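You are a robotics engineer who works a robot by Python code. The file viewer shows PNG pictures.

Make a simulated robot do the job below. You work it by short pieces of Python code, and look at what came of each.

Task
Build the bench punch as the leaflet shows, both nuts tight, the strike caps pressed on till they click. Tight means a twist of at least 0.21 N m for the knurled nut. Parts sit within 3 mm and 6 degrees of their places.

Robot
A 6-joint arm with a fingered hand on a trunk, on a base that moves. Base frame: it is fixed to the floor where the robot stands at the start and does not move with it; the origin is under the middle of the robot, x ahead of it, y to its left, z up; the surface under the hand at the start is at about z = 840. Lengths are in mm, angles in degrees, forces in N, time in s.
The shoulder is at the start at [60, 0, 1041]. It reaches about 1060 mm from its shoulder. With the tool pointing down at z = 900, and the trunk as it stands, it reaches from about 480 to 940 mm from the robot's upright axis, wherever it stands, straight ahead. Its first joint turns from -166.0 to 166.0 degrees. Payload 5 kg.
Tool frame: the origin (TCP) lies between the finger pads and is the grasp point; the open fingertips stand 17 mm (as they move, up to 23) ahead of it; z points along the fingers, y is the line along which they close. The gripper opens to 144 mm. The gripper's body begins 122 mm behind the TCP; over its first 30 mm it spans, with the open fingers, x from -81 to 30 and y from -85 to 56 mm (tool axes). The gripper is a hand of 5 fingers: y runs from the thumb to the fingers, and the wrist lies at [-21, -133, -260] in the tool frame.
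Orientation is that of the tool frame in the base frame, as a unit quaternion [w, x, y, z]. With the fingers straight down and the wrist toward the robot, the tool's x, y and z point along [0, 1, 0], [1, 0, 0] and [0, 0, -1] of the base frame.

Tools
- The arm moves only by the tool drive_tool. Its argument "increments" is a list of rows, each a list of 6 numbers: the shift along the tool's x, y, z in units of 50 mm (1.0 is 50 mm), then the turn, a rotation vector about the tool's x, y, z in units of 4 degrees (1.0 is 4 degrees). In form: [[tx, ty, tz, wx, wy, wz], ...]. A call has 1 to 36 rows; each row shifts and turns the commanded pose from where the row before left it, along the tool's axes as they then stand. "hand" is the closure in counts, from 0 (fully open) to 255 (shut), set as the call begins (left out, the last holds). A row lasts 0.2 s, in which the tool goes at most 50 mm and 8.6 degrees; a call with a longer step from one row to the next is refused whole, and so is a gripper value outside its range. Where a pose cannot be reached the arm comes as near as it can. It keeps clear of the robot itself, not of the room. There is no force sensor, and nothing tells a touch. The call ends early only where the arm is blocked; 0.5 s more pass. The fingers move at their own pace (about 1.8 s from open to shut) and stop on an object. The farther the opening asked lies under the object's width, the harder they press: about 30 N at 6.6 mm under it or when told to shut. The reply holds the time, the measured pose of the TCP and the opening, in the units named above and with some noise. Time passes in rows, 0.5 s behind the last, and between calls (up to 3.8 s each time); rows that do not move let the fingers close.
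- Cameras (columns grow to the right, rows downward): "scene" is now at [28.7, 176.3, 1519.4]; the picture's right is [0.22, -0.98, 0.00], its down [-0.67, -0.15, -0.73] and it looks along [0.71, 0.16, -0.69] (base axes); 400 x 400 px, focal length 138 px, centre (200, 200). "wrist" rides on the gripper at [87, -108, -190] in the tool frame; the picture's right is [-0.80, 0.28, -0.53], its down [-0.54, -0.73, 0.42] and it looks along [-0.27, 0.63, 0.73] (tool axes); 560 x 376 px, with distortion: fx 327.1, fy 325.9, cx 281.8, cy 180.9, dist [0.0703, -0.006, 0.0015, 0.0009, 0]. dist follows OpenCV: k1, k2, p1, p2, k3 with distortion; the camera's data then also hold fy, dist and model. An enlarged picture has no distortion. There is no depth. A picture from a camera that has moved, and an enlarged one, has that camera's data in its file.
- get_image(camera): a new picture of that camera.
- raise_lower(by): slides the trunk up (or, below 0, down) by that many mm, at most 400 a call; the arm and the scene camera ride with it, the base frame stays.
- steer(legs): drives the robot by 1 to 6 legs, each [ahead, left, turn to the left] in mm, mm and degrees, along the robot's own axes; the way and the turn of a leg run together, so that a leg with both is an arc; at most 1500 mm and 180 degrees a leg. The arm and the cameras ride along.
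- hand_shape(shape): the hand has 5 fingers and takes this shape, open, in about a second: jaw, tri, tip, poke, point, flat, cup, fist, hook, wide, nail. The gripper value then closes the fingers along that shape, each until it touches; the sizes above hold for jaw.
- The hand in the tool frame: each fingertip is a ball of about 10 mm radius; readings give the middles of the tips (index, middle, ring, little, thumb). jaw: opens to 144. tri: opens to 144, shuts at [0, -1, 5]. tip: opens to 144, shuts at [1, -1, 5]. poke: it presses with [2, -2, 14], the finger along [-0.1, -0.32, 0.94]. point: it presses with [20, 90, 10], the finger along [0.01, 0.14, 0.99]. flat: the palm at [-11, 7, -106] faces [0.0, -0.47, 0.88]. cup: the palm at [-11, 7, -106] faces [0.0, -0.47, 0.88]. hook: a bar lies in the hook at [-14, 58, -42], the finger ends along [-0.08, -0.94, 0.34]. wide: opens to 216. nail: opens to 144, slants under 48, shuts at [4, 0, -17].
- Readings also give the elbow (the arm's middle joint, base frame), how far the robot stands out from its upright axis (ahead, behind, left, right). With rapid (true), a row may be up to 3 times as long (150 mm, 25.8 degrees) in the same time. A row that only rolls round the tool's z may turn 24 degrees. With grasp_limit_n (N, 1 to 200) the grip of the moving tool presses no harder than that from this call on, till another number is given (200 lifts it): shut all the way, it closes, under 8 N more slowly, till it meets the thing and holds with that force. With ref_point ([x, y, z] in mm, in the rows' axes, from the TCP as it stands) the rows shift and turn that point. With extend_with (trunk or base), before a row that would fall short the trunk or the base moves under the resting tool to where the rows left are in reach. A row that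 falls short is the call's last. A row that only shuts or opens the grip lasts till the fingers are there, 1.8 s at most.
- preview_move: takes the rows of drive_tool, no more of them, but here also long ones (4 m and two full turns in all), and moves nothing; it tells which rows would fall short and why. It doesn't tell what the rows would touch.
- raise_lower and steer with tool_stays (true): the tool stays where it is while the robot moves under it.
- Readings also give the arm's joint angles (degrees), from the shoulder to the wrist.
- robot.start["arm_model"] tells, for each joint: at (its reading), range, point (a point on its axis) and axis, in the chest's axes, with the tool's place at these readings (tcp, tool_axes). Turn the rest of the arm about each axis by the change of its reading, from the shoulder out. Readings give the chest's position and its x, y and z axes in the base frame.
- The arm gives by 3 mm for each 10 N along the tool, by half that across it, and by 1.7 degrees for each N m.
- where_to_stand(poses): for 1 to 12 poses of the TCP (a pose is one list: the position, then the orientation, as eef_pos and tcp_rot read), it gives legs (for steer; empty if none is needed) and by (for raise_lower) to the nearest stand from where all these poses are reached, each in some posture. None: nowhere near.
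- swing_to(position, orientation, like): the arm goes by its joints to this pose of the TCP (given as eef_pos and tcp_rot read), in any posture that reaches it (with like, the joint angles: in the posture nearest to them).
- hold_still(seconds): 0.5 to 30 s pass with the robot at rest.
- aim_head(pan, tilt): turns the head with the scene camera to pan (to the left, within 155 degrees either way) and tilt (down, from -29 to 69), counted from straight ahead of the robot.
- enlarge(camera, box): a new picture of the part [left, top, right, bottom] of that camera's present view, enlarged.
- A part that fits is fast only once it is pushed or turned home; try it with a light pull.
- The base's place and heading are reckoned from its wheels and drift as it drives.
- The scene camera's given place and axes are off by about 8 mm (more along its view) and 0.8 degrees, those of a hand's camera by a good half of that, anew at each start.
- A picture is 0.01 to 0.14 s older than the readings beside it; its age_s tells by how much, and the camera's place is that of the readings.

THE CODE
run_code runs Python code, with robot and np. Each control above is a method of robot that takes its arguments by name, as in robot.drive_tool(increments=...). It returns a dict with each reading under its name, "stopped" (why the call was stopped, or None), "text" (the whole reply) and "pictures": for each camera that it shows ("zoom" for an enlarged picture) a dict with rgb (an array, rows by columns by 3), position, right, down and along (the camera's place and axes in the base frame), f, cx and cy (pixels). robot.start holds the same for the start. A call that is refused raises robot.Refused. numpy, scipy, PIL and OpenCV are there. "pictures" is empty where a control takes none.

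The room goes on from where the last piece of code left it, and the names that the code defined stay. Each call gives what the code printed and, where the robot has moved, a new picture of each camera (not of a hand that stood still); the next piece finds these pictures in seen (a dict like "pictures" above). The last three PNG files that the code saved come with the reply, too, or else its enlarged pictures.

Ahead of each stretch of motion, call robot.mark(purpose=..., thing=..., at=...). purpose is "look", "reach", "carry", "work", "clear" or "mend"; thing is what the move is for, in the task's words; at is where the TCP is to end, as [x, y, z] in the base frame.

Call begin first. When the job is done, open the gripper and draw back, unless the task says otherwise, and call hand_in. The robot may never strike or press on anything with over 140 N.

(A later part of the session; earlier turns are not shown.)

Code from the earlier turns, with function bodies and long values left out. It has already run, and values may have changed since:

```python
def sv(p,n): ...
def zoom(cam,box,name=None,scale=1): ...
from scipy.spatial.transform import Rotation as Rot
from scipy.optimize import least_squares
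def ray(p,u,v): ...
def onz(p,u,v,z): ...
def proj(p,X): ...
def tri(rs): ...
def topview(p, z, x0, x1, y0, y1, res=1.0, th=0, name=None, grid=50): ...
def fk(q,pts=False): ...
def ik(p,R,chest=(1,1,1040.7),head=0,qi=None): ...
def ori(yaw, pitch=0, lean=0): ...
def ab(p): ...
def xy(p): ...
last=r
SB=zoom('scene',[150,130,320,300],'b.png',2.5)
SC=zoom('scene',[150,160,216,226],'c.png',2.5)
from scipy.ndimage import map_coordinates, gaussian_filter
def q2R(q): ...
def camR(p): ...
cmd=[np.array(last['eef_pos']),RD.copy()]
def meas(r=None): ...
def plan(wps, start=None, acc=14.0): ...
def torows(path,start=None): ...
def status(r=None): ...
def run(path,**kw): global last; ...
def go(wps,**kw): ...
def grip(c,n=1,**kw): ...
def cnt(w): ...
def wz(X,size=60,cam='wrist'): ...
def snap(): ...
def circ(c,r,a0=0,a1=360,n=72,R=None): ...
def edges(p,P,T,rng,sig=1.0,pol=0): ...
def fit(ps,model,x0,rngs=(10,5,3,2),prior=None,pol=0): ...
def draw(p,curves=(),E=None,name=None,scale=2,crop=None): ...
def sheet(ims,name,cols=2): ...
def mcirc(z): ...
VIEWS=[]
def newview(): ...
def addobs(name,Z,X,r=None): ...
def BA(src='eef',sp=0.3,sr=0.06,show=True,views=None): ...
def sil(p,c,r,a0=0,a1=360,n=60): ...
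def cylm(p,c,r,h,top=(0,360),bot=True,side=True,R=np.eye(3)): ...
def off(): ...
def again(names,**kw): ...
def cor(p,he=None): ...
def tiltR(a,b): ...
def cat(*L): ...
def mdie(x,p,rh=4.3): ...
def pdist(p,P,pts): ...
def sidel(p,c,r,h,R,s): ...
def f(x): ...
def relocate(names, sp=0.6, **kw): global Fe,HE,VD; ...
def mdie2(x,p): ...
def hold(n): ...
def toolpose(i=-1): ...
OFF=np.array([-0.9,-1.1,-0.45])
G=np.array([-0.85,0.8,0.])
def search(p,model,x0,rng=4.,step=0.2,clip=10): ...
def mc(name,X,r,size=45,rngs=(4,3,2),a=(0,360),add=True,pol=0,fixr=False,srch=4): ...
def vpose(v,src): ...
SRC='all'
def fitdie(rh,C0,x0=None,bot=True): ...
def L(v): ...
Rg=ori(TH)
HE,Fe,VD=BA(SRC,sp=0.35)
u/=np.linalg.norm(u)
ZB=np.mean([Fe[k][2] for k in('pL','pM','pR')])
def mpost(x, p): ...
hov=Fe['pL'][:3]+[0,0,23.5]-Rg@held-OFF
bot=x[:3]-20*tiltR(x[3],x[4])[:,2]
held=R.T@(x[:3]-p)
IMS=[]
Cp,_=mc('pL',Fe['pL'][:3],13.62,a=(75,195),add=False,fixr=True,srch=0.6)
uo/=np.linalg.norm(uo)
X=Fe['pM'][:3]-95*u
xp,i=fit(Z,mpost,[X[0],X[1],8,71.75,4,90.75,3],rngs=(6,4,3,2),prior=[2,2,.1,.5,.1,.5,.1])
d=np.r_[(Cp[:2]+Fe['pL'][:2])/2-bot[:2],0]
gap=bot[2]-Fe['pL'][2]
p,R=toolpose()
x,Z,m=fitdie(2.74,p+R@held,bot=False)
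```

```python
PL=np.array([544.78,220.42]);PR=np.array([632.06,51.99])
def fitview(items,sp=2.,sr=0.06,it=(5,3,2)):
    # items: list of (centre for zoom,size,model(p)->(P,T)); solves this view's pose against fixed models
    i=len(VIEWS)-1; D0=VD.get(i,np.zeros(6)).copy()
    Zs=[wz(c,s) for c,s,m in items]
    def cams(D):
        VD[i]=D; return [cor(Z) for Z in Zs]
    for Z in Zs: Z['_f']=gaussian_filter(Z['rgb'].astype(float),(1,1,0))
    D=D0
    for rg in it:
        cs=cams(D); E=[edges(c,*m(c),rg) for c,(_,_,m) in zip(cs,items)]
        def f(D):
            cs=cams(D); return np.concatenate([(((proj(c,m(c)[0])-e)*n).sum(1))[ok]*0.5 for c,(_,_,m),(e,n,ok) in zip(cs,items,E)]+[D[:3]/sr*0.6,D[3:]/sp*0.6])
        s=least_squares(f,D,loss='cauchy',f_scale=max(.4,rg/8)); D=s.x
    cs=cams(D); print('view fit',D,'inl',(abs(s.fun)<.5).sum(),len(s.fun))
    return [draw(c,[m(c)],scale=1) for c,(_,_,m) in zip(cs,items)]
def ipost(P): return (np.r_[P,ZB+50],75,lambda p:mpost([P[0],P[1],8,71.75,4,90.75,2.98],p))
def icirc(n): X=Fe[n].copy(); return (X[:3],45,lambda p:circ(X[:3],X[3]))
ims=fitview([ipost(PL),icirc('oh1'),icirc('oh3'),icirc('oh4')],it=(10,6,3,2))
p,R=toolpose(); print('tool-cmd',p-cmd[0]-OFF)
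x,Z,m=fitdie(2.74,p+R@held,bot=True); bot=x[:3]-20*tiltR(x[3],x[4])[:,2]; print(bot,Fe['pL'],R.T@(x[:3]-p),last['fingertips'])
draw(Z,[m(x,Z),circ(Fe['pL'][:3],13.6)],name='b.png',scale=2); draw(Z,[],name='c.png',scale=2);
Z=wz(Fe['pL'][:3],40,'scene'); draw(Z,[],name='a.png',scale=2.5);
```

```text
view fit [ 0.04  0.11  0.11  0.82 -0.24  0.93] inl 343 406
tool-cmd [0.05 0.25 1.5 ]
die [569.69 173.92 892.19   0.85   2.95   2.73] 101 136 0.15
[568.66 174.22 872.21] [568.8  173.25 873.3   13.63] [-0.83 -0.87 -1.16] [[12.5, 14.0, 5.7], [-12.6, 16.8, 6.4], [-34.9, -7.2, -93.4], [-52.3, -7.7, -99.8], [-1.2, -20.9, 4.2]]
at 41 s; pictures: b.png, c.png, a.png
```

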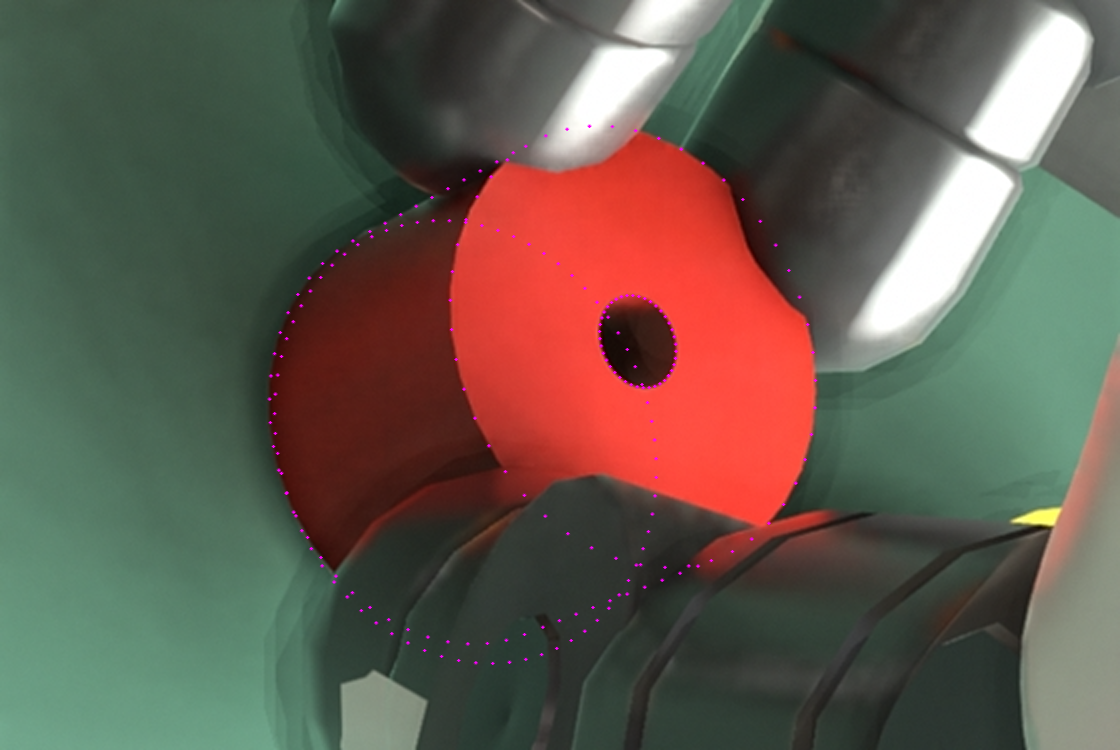

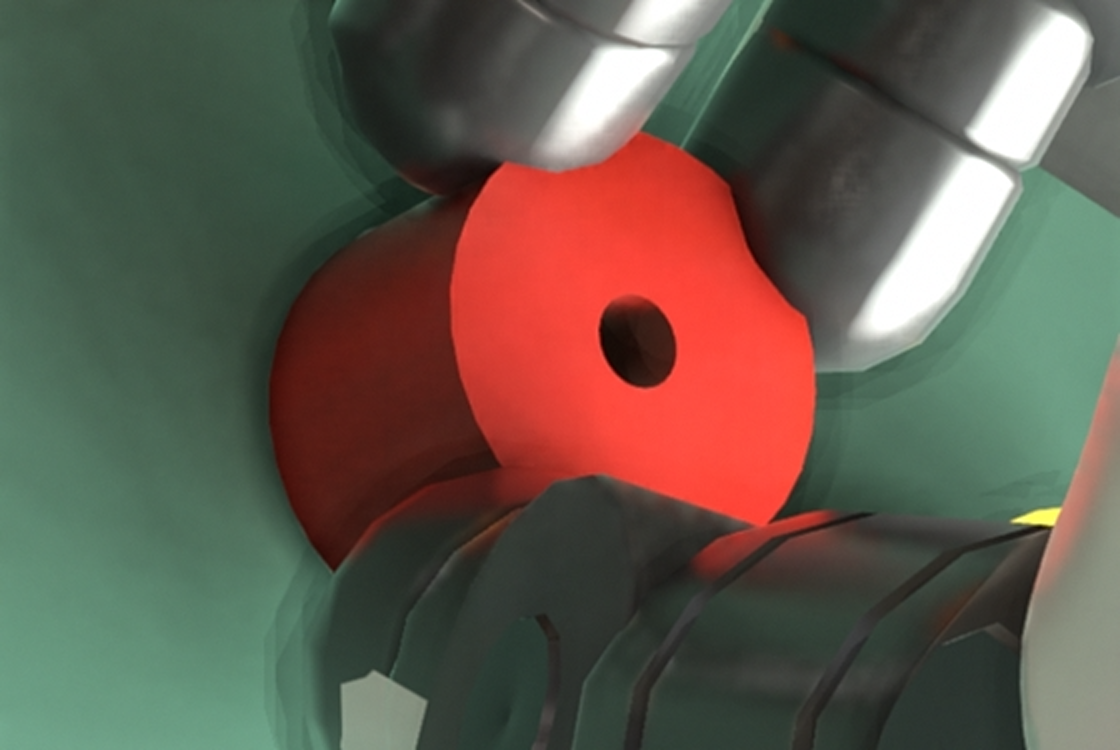

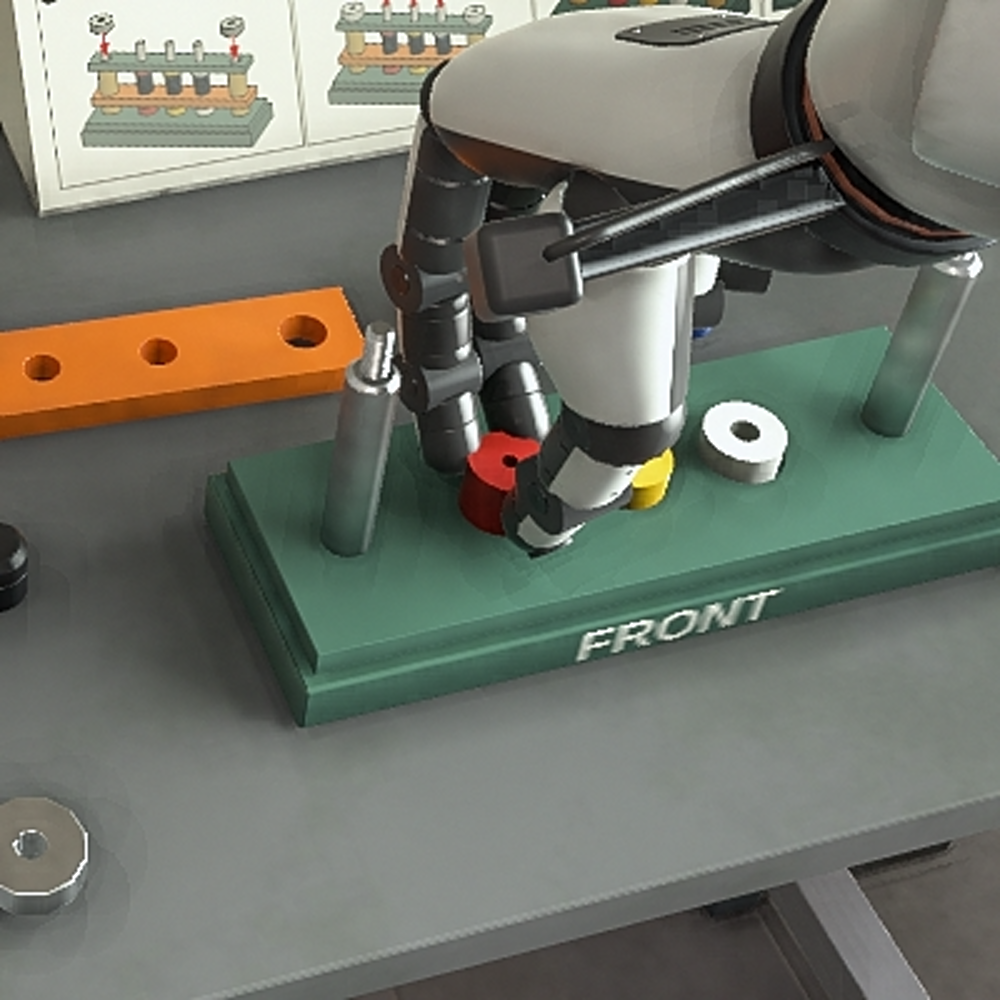

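```python
c0=cmd[0].copy()
run([(c0+[0.25,-0.6,1.3],cmd[1]),(c0+[0.5,-1.2,1.3],cmd[1]),(c0+[0.5,-1.2,0.5],cmd[1]),(c0+[0.5,-1.2,0],cmd[1])])
newview(); ims=fitview([ipost(PL),icirc('oh1'),icirc('oh3'),icirc('oh4')],it=(10,6,3,2))
p,R=toolpose(); print('tool-cmd',p-cmd[0]-OFF)
x,Z,m=fitdie(2.74,p+R@held,bot=False); bot=x[:3]-20*tiltR(x[3],x[4])[:,2]; print(bot,Fe['pL'],R.T@(x[:3]-p),last['fingertips'])
draw(Z,[circ(Fe['pL'][:3],13.6)],name='b.png',scale=2);
```

```text
t 42.3 pos [571.  174.2 890.6] meas-cmd [-0.42 -0.51  0.63] rot [-0.1   0.06  0.04] w 13.4 stop None
view 14 cam in tool [  86.76 -109.39 -189.4 ] drot [ 0.19  0.15 -0.02]
view fit [-0.    0.1   0.12  0.13 -0.28  0.05] inl 335 405
tool-cmd [-0.24  0.18  0.14]
die [570.27 172.58 890.18  -0.61   2.04   2.73] 78 108 0.12
[569.56 172.36 870.19] [568.8  173.25 873.3   13.63] [-1.07 -0.58 -0.52] [[13.0, 14.3, 5.9], [-12.6, 16.8, 6.4], [-34.9, -7.2, -93.4], [-52.3, -7.7, -99.8], [-1.2, -20.9, 4.2]]
at 42 s; pictures: scene, wrist, b.png
```

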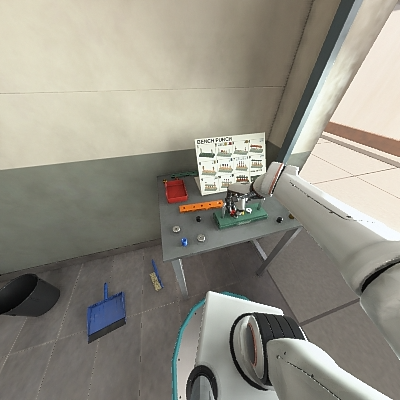

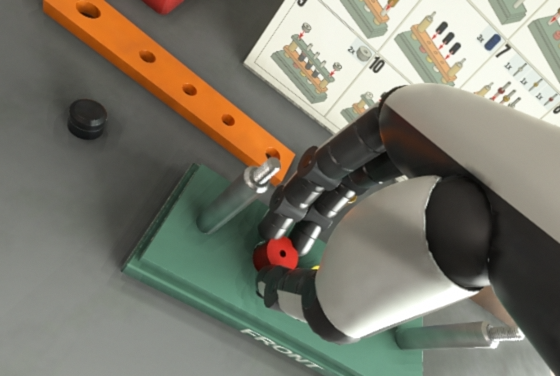

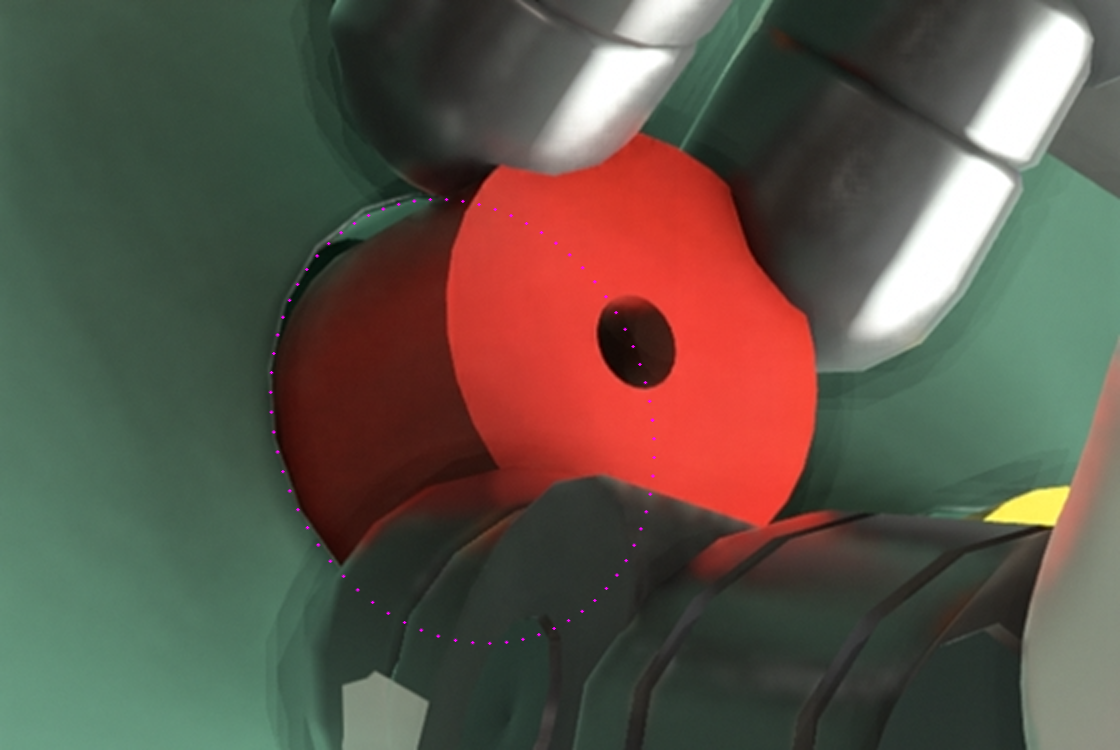

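```python
pts=[((486,498),Fe['pL']),((534,488),Fe['pM']),((580,478),Fe['pR']),((687,429),Fe['red']),((733,473),Fe['white']),((98,487),[520,486.3,863.5,13]),((198,459),Fe['oh1']),((408,431),Fe['oh5']),((305,445),Fe['oh3']),((489,399),Fe['long1']),((590,376),Fe['short1'])]
def scor(p,h=None):
    h=SH if h is None else h
    q=dict(p); R=camR(p); q['position']=np.array(p['position'])+h[3:]; q['right'],q['down'],q['along']=(Rot.from_rotvec(np.radians(h[:3])).as_matrix()@R).T; return q
s=least_squares(lambda h:np.r_[np.concatenate([proj(scor(SB,h),np.array(X[:3]))[0]-np.array(uv)/2.5 for uv,X in pts])/0.4,h[:3]/0.8,h[3:]/8],np.zeros(6)); SH=s.x; print(SH,s.fun[:-6]*.4)
SB['_f']=gaussian_filter(SB['rgb'].astype(float),(.7,.7,0))
mm=lambda h,p:cat(*[circ(X[:3],X[3],n=30) for uv,X in pts])
for rg in(2,1.5,1):
    e,n,ok=edges(scor(SB),*mm(0,0),rg)
    s=least_squares(lambda h:np.r_[(((proj(scor(SB,h),mm(0,0)[0])-e)*n).sum(1))[ok]/0.3,h[:3]/0.8,h[3:]/8],SH,loss='cauchy'); SH=s.x
print(SH); SBc=scor(SB); SCc=scor(SC)
ZT=843.5
for k,(uv,z) in {'blkFLb':((630,393),ZT),'blkBLb':((608,362),ZT),'blkFRb':((764,368),ZT),'blkFLt':((641,357),ZT+38),'ycol':((658,331),ZT+44),'wcol':((704,321),ZT+44),'rcol':((749,313),ZT+44),'ytop':((666,300),ZT+72),'leafFL':((303,385),ZT),'spring1':((563,402),ZT+30),'spring2':((829,432),ZT+30),'long2':((854,484),ZT+38),'capR':((765,521),ZT+22),'capL':((286,515),ZT+22),'nut1':((154,581),ZT+12),'nut2':((301,634),ZT+12),'spring3':((201,646),ZT+30)}.items():
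    X=onz(SBc,uv[0]/2.5,uv[1]/2.5,z); print(k,X,ab(X))
for k,(uv,z) in {'short2':((224,311),ZT+16),'osp':((404,264),ZT+30),'trayBL':((232,335),ZT+35),'trayBR':((499,299),ZT+35),'trayFLt':((262,595),ZT+35),'trayFLb':((277,658),ZT),'trayFRt':((565,540),ZT+35),'trayFRb':((568,610),ZT),'g1':((358,235),ZT+10),'g2':((476,217),ZT+10),'g3':((568,204),ZT+10),'g4':((657,191),ZT+10),'gFLb':((319,280),ZT),'gFLt':((317,263),ZT+10),'gBLt':((312,224),ZT+10),'leafBL':((667,262),ZT),'tabBL':((105,243),ZT)}.items():
    X=onz(SCc,uv[0]/2.5,uv[1]/2.5,z); print(k,X,ab(X))
print(ab(Fe['short1'][:3]),ab(PL),ab(PR))
```

```text
[ -0.26  -0.01  -0.33 -10.24   6.77   7.57] [ 0.1   0.02 -0.1  -0.1  -0.02 -0.11  0.44 -0.32 -0.02  0.26  0.34  0.27 -0.17 -0.04 -0.19 -0.36 -0.43 -0.29  0.    0.34 -0.02  0.34]
[  0.34  -0.46   0.12 -13.45  -2.66   3.79]
blkFLb [763.73  39.2  843.5 ] [ 694.43 -320.3   843.5 ]
blkBLb [808.57  57.25 843.5 ] [ 742.52 -325.17  843.5 ]
blkFRb [832.29 -95.36 843.5 ] [ 692.58 -471.32  843.5 ]
blkFLt [772.64  38.65 881.5 ] [ 702.06 -324.93  881.5 ]
ycol [810.07  21.28 887.5 ] [ 727.13 -357.71  887.5 ]
wcol [836.88 -24.73 887.5 ] [ 729.47 -410.91  887.5 ]
rcol [860.65 -70.52 887.5 ] [ 729.24 -462.5   887.5 ]
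ytop [822.62  20.76 915.5 ] [ 738.   -364.01  915.5 ]
leafFL [707.05 352.72 843.5 ] [789.98 -16.37 843.5 ]
spring1 [700.64 110.23 873.5 ] [ 671.58 -228.1   873.5 ]
spring2 [ 710.18 -114.69  873.5 ] [ 575.47 -431.67  873.5 ]
long2 [ 640.2  -113.42  881.5 ] [ 514.11 -398.01  881.5 ]
capR [599.59 -45.09 865.5 ] [ 509.91 -318.63  865.5 ]
capL [523.66 327.23 865.5 ] [615.76  46.31 865.5 ]
nut1 [447.08 412.36 855.5 ] [587.52 157.28 855.5 ]
nut2 [426.58 293.82 855.5 ] [514.27  61.85 855.5 ]
spring3 [391.74 356.19 873.5 ] [512.42 133.27 873.5 ]
short2 [781.47 610.03 859.5 ] [975.48 176.86 859.5 ]
osp [811.84 538.75 873.5 ] [969.23  99.63 873.5 ]
trayBL [741.47 585.77 878.5 ] [928.78 173.97 878.5 ]
trayBR [788.65 488.69 878.5 ] [925.43  66.09 878.5 ]
trayFLt [598.77 513.68 878.5 ] [768.93 176.47 878.5 ]
trayFLb [603.07 515.86 843.5 ] [773.75 176.4  843.5 ]
trayFRt [649.35 419.21 878.5 ] [769.8   69.32 878.5 ]
trayFRb [650.04 420.68 843.5 ] [771.09  70.3  843.5 ]
g1 [857.88 579.58 853.5 ] [1028.98  114.38  853.5 ]
g2 [883.46 532.43 853.5 ] [1029.71   60.74  853.5 ]
g3 [902.96 494.67 853.5 ] [1029.42   18.24  853.5 ]
g4 [922.49 457.63 853.5 ] [1029.5   -23.63  853.5 ]
gFLb [834.05 590.4  843.5 ] [1012.91  135.04  843.5 ]
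gFLt [832.67 589.24 853.5 ] [1011.14  134.65  853.5 ]
gBLt [862.04 603.19 853.5 ] [1043.63  133.35  853.5 ]
leafBL [881.07 442.53 843.5 ] [985.79 -17.75 843.5 ]
tabBL [841.43 697.   843.5 ] [1068.99  225.99  843.5 ]
[ 708.6  -281.75  859.65] [584.81 -58.08] [ 583.79 -247.78]
at 42 s; pictures: none, as the robot has not moved
```

```python
CH=np.array(last['chest position'])
for y in(-17,-3,5,27): print(y,ik((781.5,610,860),ori(y),chest=CH),ik((781.5,610,960),ori(y),chest=CH))
robot.mark(purpose='clear',thing='red die',at=L([*cmd[0][:2],1000]))
grip(cnt(36),2)
Rg=ori(65); G=np.array([-0.85,0.3,0.]); tgt=Fe['short1'][:3]+[0,0,1]-Rg@G-OFF
robot.mark(purpose='reach',thing='short spacer',at=L(tgt))
go([(np.r_[cmd[0][:2],1000],cmd[1],40,25),(np.r_[tgt[:2],1000],Rg,45,25),(tgt+[0,0,45],Rg,35,10)],hand=cnt(36))
newview(); A=cor(zoom('wrist',[0,0,560,376],'a.png',2))
Z=wz(cmd[0],110,'scene'); draw(Z,[],name='b.png',scale=2.4);
```

```text
-17 (array([-49.66,  66.26,  11.75, -65.12, 101.31,  33.18]), np.float64(15.919852912757209)) (array([-49.73,  59.46,  11.76, -66.67, 104.52,  28.61]), np.float64(41.424301823245386))
-3 (array([-48.01,  61.63,  19.34, -55.51,  90.15,  25.77]), np.float64(1.4675843988572417e-13)) (array([-48.02,  58.86,  11.76, -58.02,  97.8 ,  18.18]), np.float64(24.983662454359283))
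5 (array([-46.82,  54.27,  32.55, -48.14,  78.25,  24.54]), np.float64(3.6587664275866835e-13)) (array([-46.83,  58.55,  11.76, -52.47,  94.43,  11.44]), np.float64(17.566855063383134))
27 (array([-42.91,  47.94,  43.49, -28.72,  62.34,   3.16]), np.float64(9.966176671426355e-12)) (array([-42.9 ,  58.01,  11.76, -35.55,  87.69, -10.09]), np.float64(6.28521848979911))
t 44.0 pos [571.4 173.7 890.2] meas-cmd [-0.02 -1.01  0.23] rot [-0.1   0.06  0.04] w 34.7 stop None
t 47.0 pos [757.4  82.3 905.2] meas-cmd [-0.97  1.19 -0.9 ] rot [ 0.07  0.34 -0.29] w 34.7 stop None
view 15 cam in tool [  86.98 -110.4  -189.85] drot [-0.12  0.09  0.14]
at 47 s; pictures: scene, wrist, a.png, b.png
```

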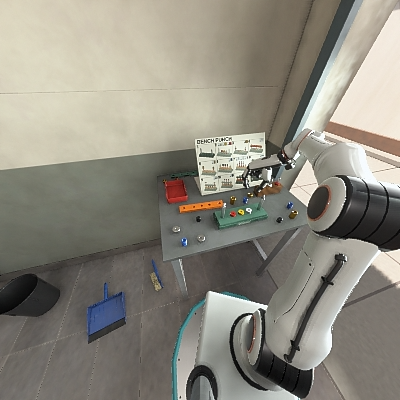

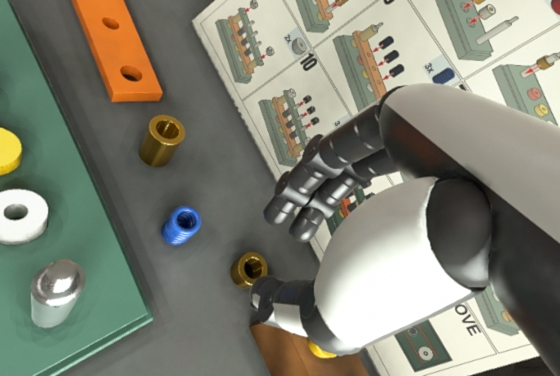

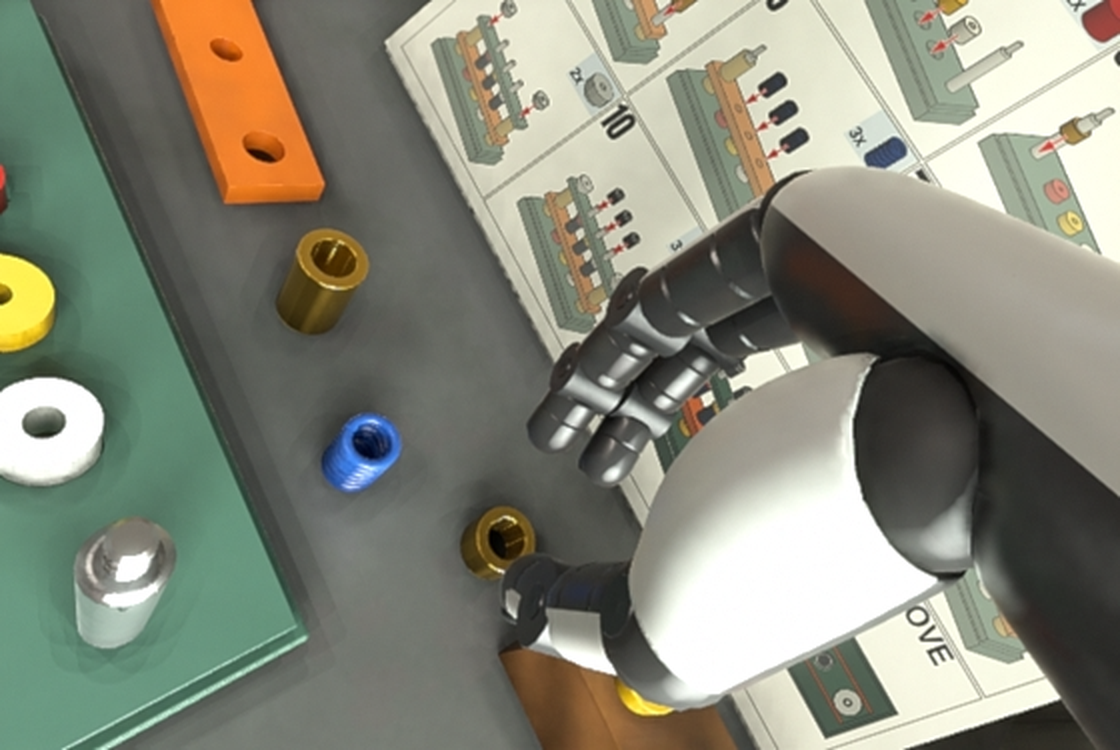

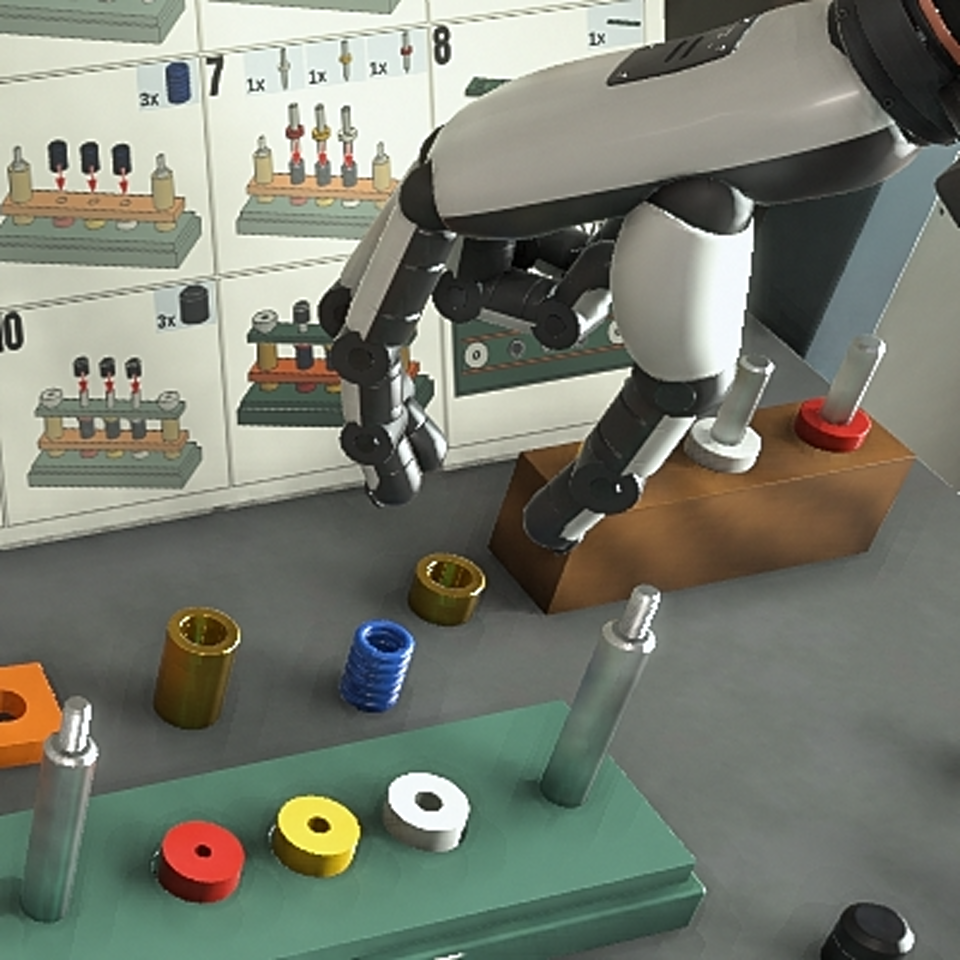

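```python
IMS=[]; again(['short1','long1','oh5','oh4']); mc('wS',Fe['pR'][:3]+[0,0,10],13)
HE,Fe,VD=BA(SRC,sp=0.35,show=2); A=cor(A)
Xb=onz(A,499/2,650/2,ZT); tgt=Fe['short1'][:3]+[0,0,1]-Rg@G-OFF; print(Xb,ab(Xb),Rg.T@(Xb-tgt-OFF),Fe['short1'],Fe['wS'])
Zs=scor(Z)
for uv in ((548,614),(488,546),(867,549)): print(ab(onz(Zs,uv[0]/2.4,uv[1]/2.4,ZT)))
o,d=ray(Zs,914/2.4,456/2.4); X=onz(Zs,867/2.4,549/2.4,ZT); print('block top',tri([(o,d),(X,np.array([0,0,1.]))]))
Z=wz((700.6,110.2,860),50); m=lambda x,p:cylm(p,[x[0],x[1],ZT+x[3]],x[2],x[3]); x,i=fit(Z,m,[700.6,110.2,11,30],rngs=(10,6,3),prior=[5,5,2,5]); print(x,i['inl']); 
draw(Z,[m(x,Z)],name='a.png',scale=2);
```

```text
short1 [759.05  79.8  859.65] r 13.03 59 / 72 0.2
long1 [679.07 176.88 881.55] r 13.03 66 / 72 0.21
oh5 [652.09 244.55 855.16] r 8.61 66 / 72 0.25
oh4 [631.13 293.3  855.13] r 6.72 67 / 72 0.28
wS [607.41  99.65 883.53] r 12.99 50 / 72 0.13
all cost 40.8 nobs 52 HE [-0.38  0.38  0.12 -2.48 -2.69  0.04] sd [0.08 0.08 0.06 2.01 1.63 2.68]
[761.74  40.74 843.5 ] [ 693.38 -318.02  843.5 ] [-20.29 -33.73  17.3 ] [758.51  79.8  859.8   13.02] [607.2   99.8  883.07  13.  ]
[ 693.88 -320.77  843.5 ]
[ 738.17 -320.43  843.5 ]
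[ 694.99 -470.28  843.5 ]
block top (array([833.93, -93.35, 891.39]), [np.float64(0.029532247326427192), np.float64(0.02953224732651821)])
[699.76 110.17  10.91  29.91] 62
at 47 s; pictures: a.png
```

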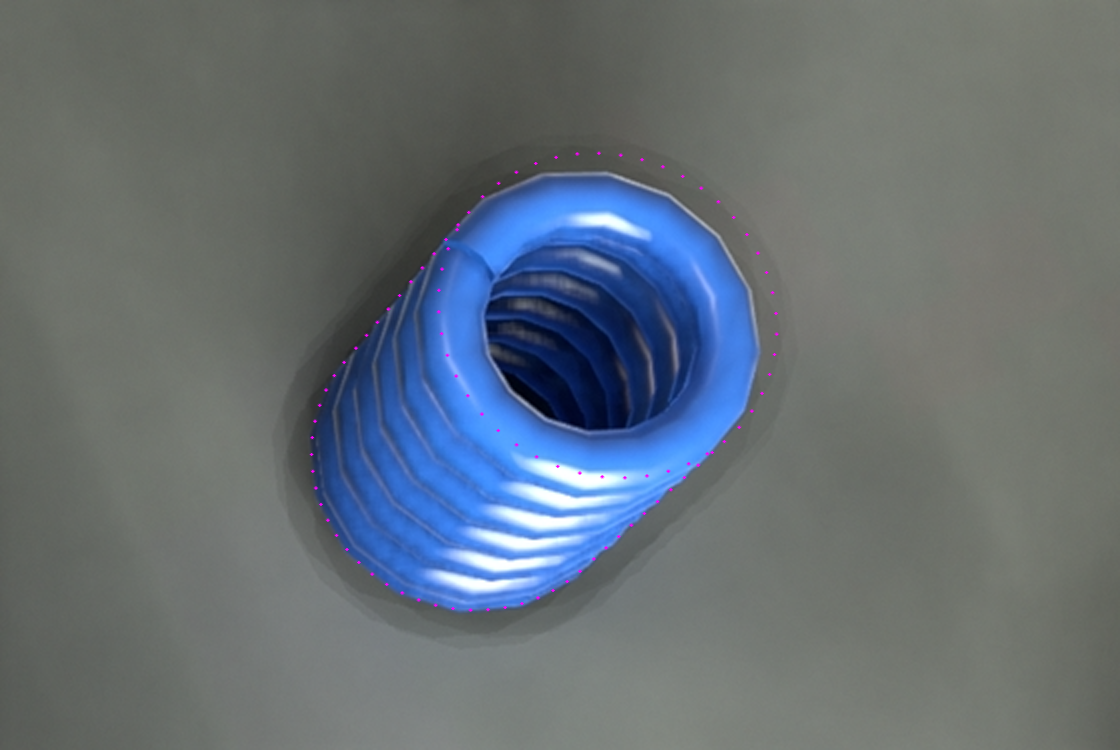

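```python
go([(tgt,Rg,18)])
grip(255,2,grasp_limit_n=12); print(last['fingertips'])
newview(); IMS=[]; relocate(['long1','oh5','wS'],sp=0.5)
def fitring(C0,ro,ri,h,sz=0.3,bot=True,st=1.5,size=45):
    Z=wz(C0-[0,0,min(h/2,12)],size)
    m=(lambda x,p:cat(cylm(p,x[:3],ro,h,bot=bot,R=tiltR(x[3],x[4])),circ(x[:3],x[5],n=60,R=tiltR(x[3],x[4]))))
    x=search(Z,lambda x,p:cat(circ(x[:3],ro),circ(x[:3],ri,n=60)),[*C0,0,0,ri])
    x,i=fit(Z,m,x,rngs=(3,3,2,2),prior=[9,9,sz/3,st,st,.3]); print('ring',x,i['inl'],i['n'],round(i['med'],2))
    return x,Z,m
p,R=toolpose(); x,Z,m=fitring(Fe['short1'][:3],13,8.5,16); held=R.T@(x[:3]-p); print(held,p-cmd[0]-OFF)
draw(Z,[m(x,Z)],name='a.png',scale=2);
```

```text
t 48.2 pos [757.6  79.5 860.2] meas-cmd [-0.91 -1.49 -1.05] rot [-0.04  0.36 -0.29] w 34.7 stop None
t 49.9 pos [757.6  79.6 859.7] meas-cmd [-0.91 -1.39 -1.55] rot [-0.04  0.36 -0.29] w 15.7 stop None
[[12.3, 15.4, 6.2], [-12.9, 18.9, 4.3], [-34.5, -9.5, -87.6], [-51.2, -10.8, -96.3], [-0.5, -18.8, 4.4]]
view 16 cam in tool [  86.71 -110.46 -189.77] drot [-0.05 -0.1   0.19]
long1 [678.48 176.58 881.7 ] r 13.03 66 / 72 0.24
oh5 [651.39 243.9  855.38] r 8.57 66 / 72 0.28
wS [606.9   99.44 883.07] r 13.0 43 / 72 0.11
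view corr [ 0.   -0.   -0.05  0.2   0.32 -0.23] HE [-0.4   0.39  0.12 -2.37 -2.82 -0.  ]
ring [760.59  79.69 859.19  -1.62  -0.37   8.43] 101 156 0.35
[-2.4   1.45  0.89] [ 0.19 -0.49 -0.7 ]
at 50 s; pictures: scene, wrist, a.png
```

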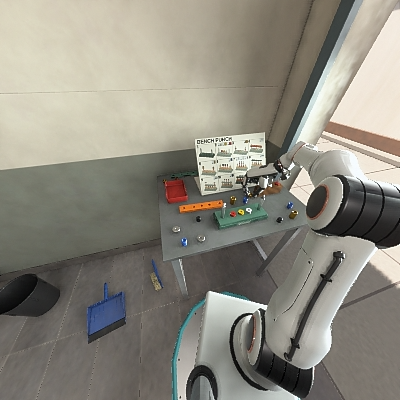

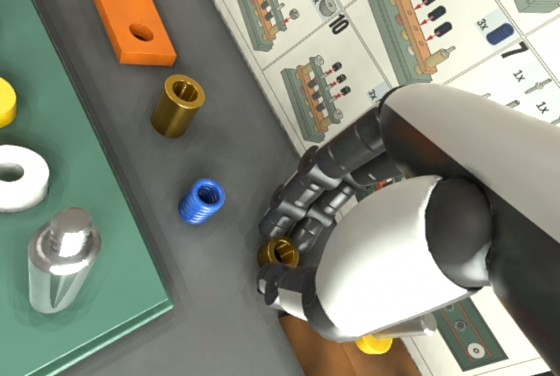

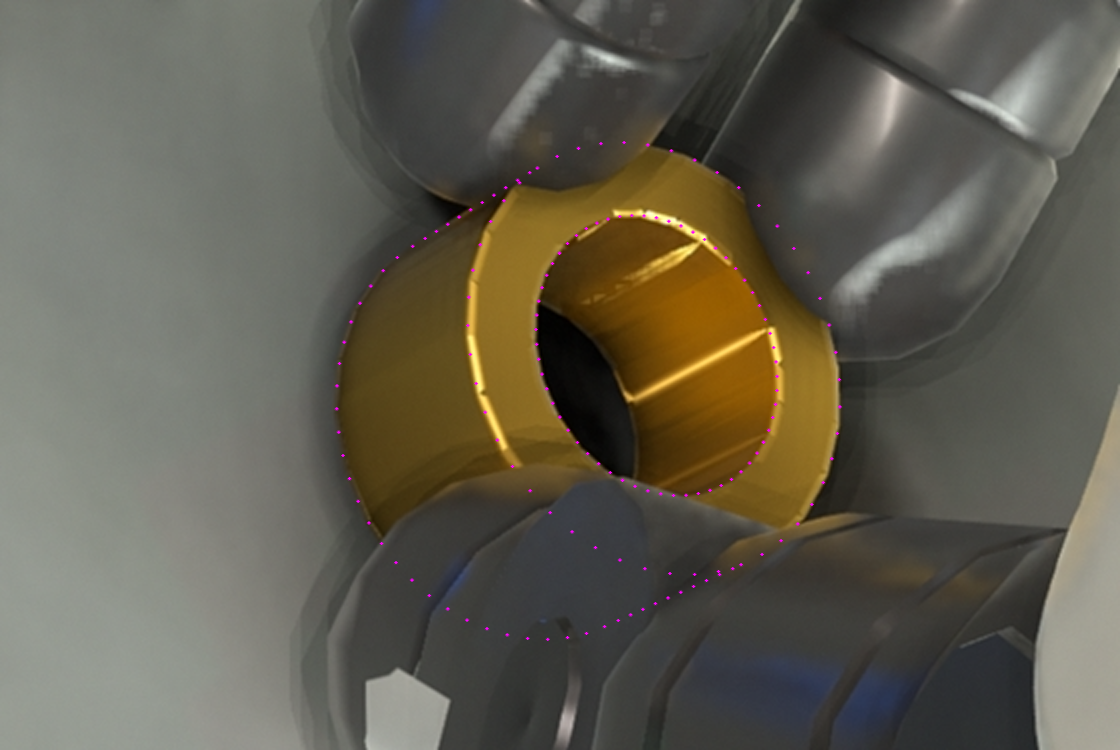

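```python
def remeasure_posts():
    pass
ZB=np.mean([Fe[k][2] for k in('pL','pM','pR')]); u=(Fe['pR']-Fe['pL'])[:3]; u[2]=0; u/=np.linalg.norm(u)
PL=(Fe['pM'][:3]-95*u)[:2]; PR=(Fe['pM'][:3]+95*u)[:2]; print(ZB,PL,PR)
hb=R.T@(x[:3]-16*tiltR(x[3],x[4])[:,2]-p)
hov=np.r_[PR,ZB+73.3+3]-Rg@hb-OFF
robot.mark(purpose='carry',thing='short spacer',at=L([*hov[:2],ZB+18]))
go([(np.r_[cmd[0][:2],1005],Rg,40,30),(np.r_[hov[:2],1005],Rg,40,12),(hov,Rg,15)])
newview(); IMS=[]; relocate(['pM','long1','oh5','oh4'][1:],sp=0.4)
mc('yS',Fe['pM'][:3]+[0,0,10],13);mc('rS',Fe['pL'][:3]+[0,0,10],13)
ims=fitview([ipost(PL),icirc('wS'),icirc('long1'),icirc('oh5')],it=(6,3,2))
p,R=toolpose(); x,Z,m=fitring(p+R@held,13,8.43,16); bot=x[:3]-16*tiltR(x[3],x[4])[:,2]; print(bot,PR,R.T@(x[:3]-p),p-cmd[0]-OFF)
draw(Z,[m(x,Z),ipost(PR)[2](Z)],name='a.png',scale=2); sheet(ims,'b.png')
```

```text
873.7373621906518 [544.61 220.14] [631.98  51.42]
t 52.6 pos [629.9  51.6 966.8] meas-cmd [-0.01 -1.05 -0.57] rot [ 0.05  0.22 -0.29] w 15.7 stop None
view 17 cam in tool [  87.94 -109.84 -189.66] drot [-0.18  0.11  0.08]
long1 [679.8  175.96 881.91] r 13.05 71 / 72 0.2
oh5 [652.65 243.54 855.55] r 8.6 67 / 72 0.2
oh4 [631.74 292.32 855.41] r 6.72 69 / 72 0.19
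view corr [ 0.02  0.04  0.01 -0.22  0.59 -0.41] HE [-0.37  0.36  0.13 -2.06 -2.74  0.11]
yS [588.87 135.37 883.96] r 12.97 66 / 72 0.1
rS [569.19 172.19 883.77] r 12.96 67 / 72 0.08
view fit [ 0.16  0.    0.02 -0.48 -0.28 -0.87] inl 326 402
ring [631.51  51.76 965.09  -1.63  -0.12   8.41] 98 156 0.38
[631.54  51.3  949.1 ] [631.98  51.42] [-2.62  1.61  0.91] [-0.55 -0.13 -0.91]
at 53 s; pictures: scene, wrist, a.png, b.png
```

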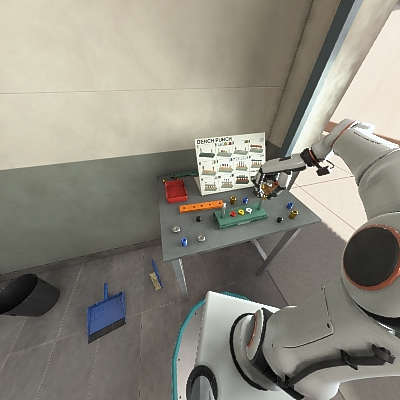

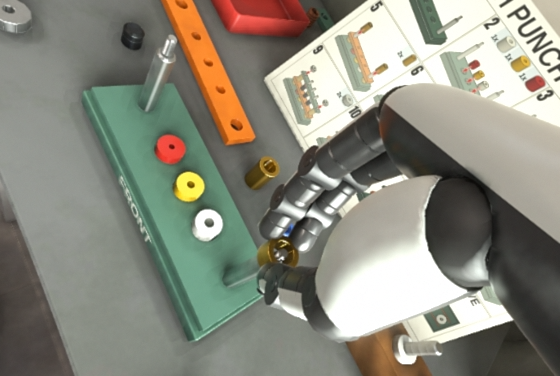

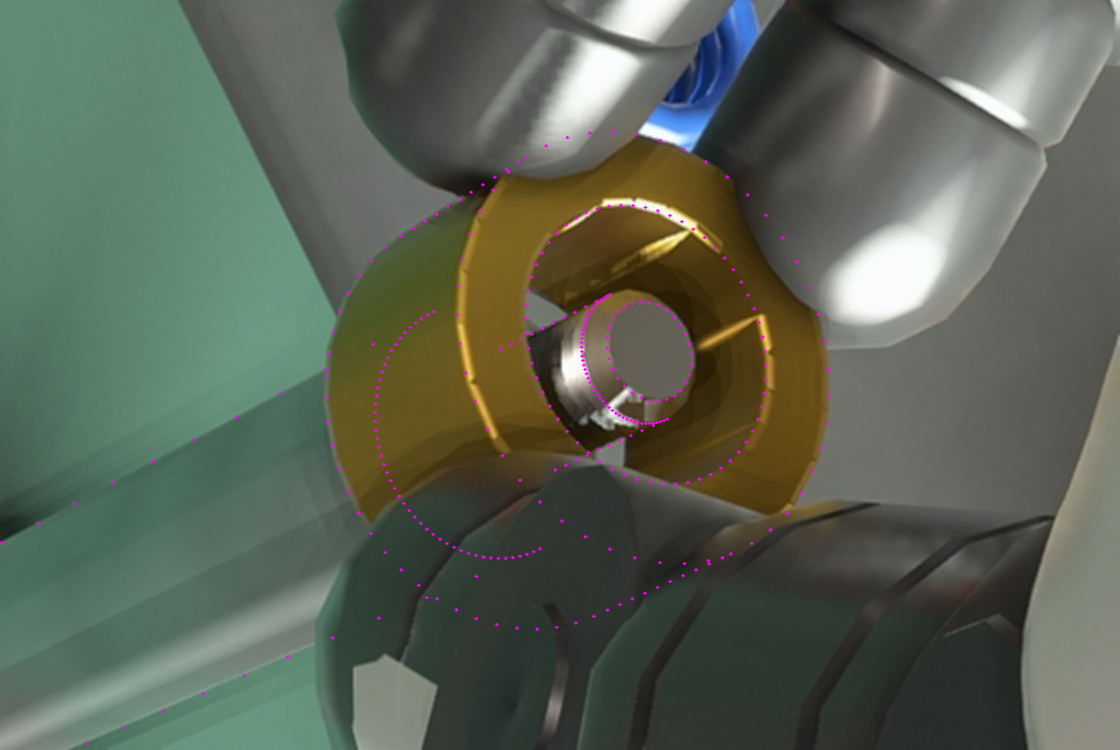

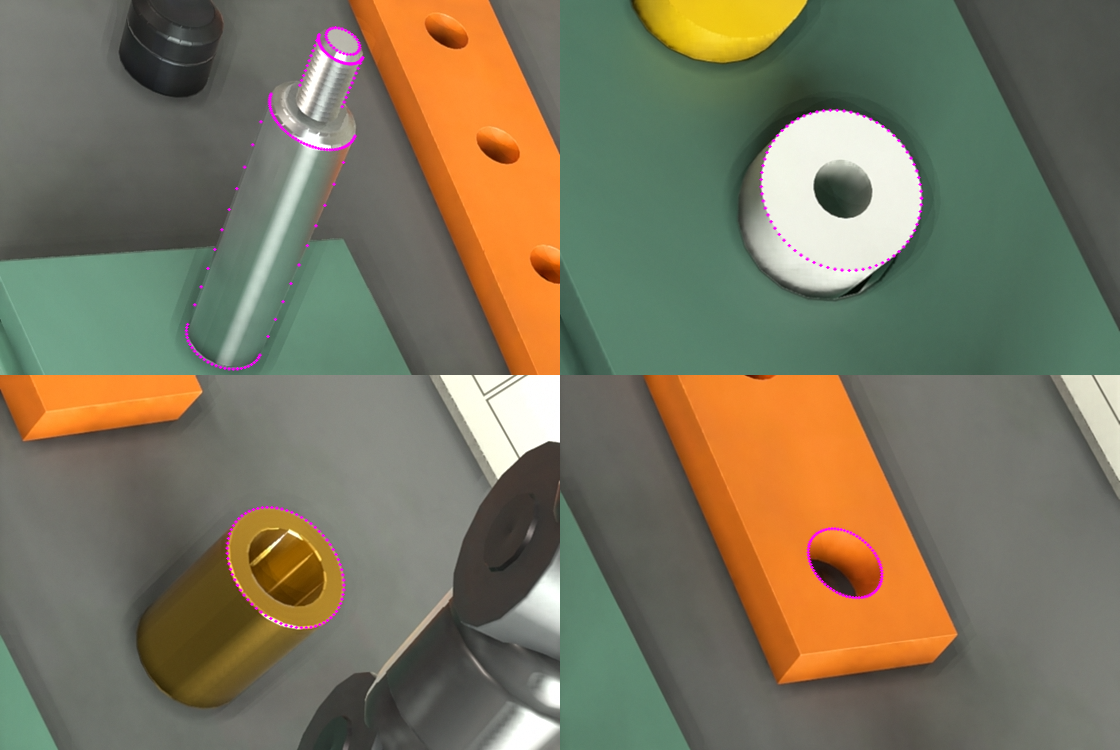

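```python
d=np.r_[PR-(bot[:2]+x[:2])/2,0]; dz=bot[2]-ZB-1.0
go([(cmd[0]+d-[0,0,1],None,4,0),(cmd[0]+d-[0,0,8],None,5,0),(cmd[0]+d-[0,0,dz],None,20)])
newview(); IMS=[]; relocate(['long1','oh5','wS','yS','rS'],sp=0.5)
p,R=toolpose(); print('tool-cmd',p-cmd[0]-OFF); draw(wz(p,70),[],name='a.png',scale=1.5)
poses={'s2':((781.5,610,860),0),'s2up':((781.5,610,920),0),'gp':((895,510,850),27.7),'gpup':((895,510,920),27.7),'nut2':((427,294,855),27.7),'nut2b':((427,294,855),0),'nut1':((447,412,855),27.7),'spr3':((392,356,873),27.7),'spr3b':((392,356,873),10),'capL':((524,327,865),27.7),'postL':((545,220,890),27.7)}
for dzz in(0,30,60,90):
    print(dzz,{k:(int(q[2]),round(e)) for k,(pp,y) in poses.items() for q,e in [ik(pp,ori(y),chest=CH+[0,0,dzz])]})
```

```text
t 54.5 pos [630.2  51.3 892. ] meas-cmd [-0.16 -1.24 -1.01] rot [-0.04  0.36 -0.29] w 15.9 stop None
view 18 cam in tool [  88.02 -108.65 -190.97] drot [0.1  0.07 0.12]
long1 [680.58 177.48 882.05] r 13.14 66 / 72 0.37
oh5 [653.24 245.2  855.7 ] r 8.45 64 / 72 0.21
wS [608.63 100.28 883.3 ] r 13.1 67 / 72 0.13
yS [589.65 135.92 883.96] r 13.05 71 / 72 0.1
rS [569.89 173.05 883.77] r 13.07 72 / 72 0.07
view corr [-0.01  0.03  0.01 -0.23  0.17 -1.06] HE [-0.4   0.34  0.12 -2.09 -2.9   0.26]
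tool-cmd [-0.3   0.27 -1.04]
0 {'s2': (26, 0), 's2up': (11, 11), 'gp': (21, 0), 'gpup': (11, 15), 'nut2': (142, 0), 'nut2b': (138, 0), 'nut1': (128, 0), 'spr3': (137, 0), 'spr3b': (134, 0), 'capL': (129, 0), 'postL': (130, 0)}
30 {'s2': (34, 0), 's2up': (11, 3), 'gp': (31, 0), 'gpup': (11, 7), 'nut2': (146, 0), 'nut2b': (142, 0), 'nut1': (131, 0), 'spr3': (140, 0), 'spr3b': (137, 0), 'capL': (132, 0), 'postL': (133, 0)}
60 {'s2': (39, 0), 's2up': (26, 0), 'gp': (36, 0), 'gpup': (11, 0), 'nut2': (146, 10), 'nut2b': (145, 0), 'nut1': (134, 0), 'spr3': (143, 0), 'spr3b': (140, 0), 'capL': (135, 0), 'postL': (137, 0)}
90 {'s2': (43, 0), 's2up': (34, 0), 'gp': (40, 0), 'gpup': (28, 0), 'nut2': (146, 22), 'nut2b': (146, 3), 'nut1': (136, 0), 'spr3': (146, 0), 'spr3b': (143, 0), 'capL': (137, 0), 'postL': (139, 0)}
at 54 s; pictures: scene, wrist, a.png
```

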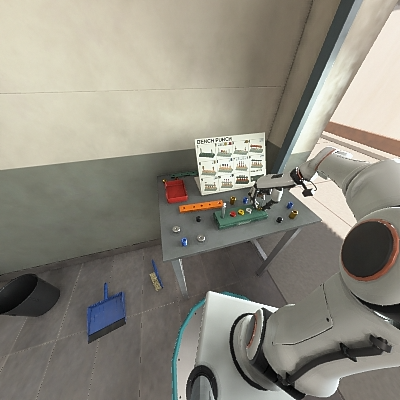

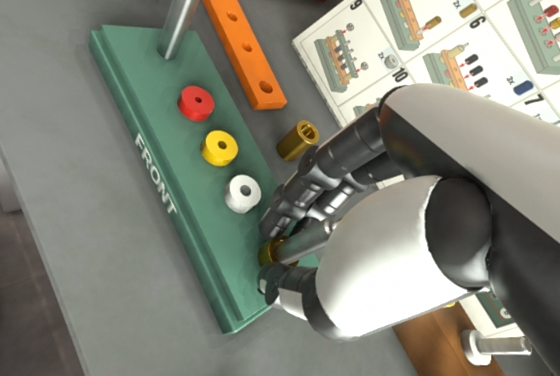

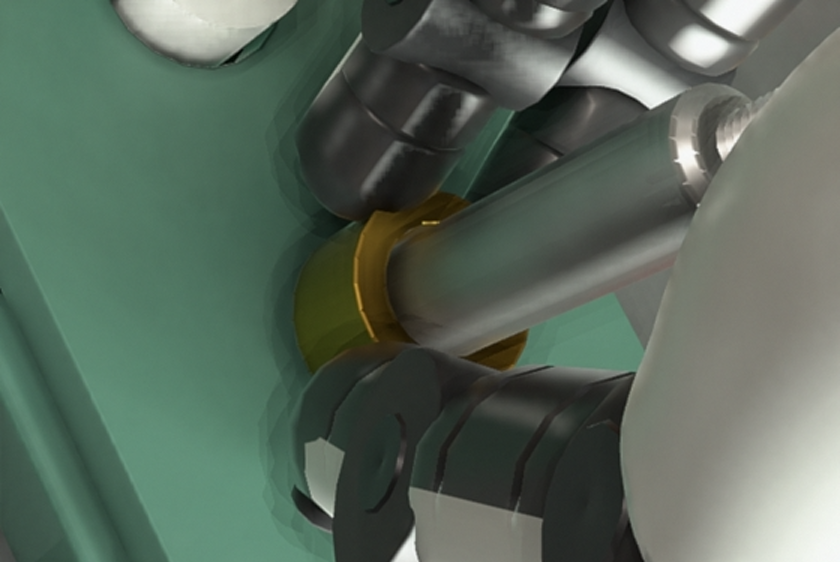

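```python
robot.mark(purpose='clear',thing='short spacer',at=L([*cmd[0][:2],1000]))
grip(cnt(36),2)
ch0=np.array(last['chest position']); m0=meas()[0]
last=robot.raise_lower(by=70); print(last['chest position'],ch0,meas()[0]-m0,last['trunk travel left (down, up)'])
cmd[0]=cmd[0]+[0,0,70]
newview(); IMS=[]
ims=fitview([ipost(PL),icirc('wS'),icirc('yS'),icirc('long1'),icirc('oh5')],sp=4,it=(20,10,6,3,2)); p,R=toolpose(); print('tool-cmd',p-cmd[0]-OFF); sheet(ims,'a.png')
```

```text
t 56.1 pos [629.   51.9 893.7] meas-cmd [-1.36 -0.64  0.69] rot [-0.04  0.36 -0.29] w 35.6 stop None
[101.6, 54.6, 950.8] [101.6  53.5 882.2] [ 0.7 -1.2 65.9] [-360.0, 230.0]
view 19 cam in tool [  89.03 -110.01 -190.46] drot [ 0.   -0.05  0.18]
view fit [ 0.01  0.05 -0.05 -0.66  0.31 -1.01] inl 382 468
tool-cmd [-1.35 -0.25 -2.33]
at 58 s; pictures: scene, wrist, a.png
```

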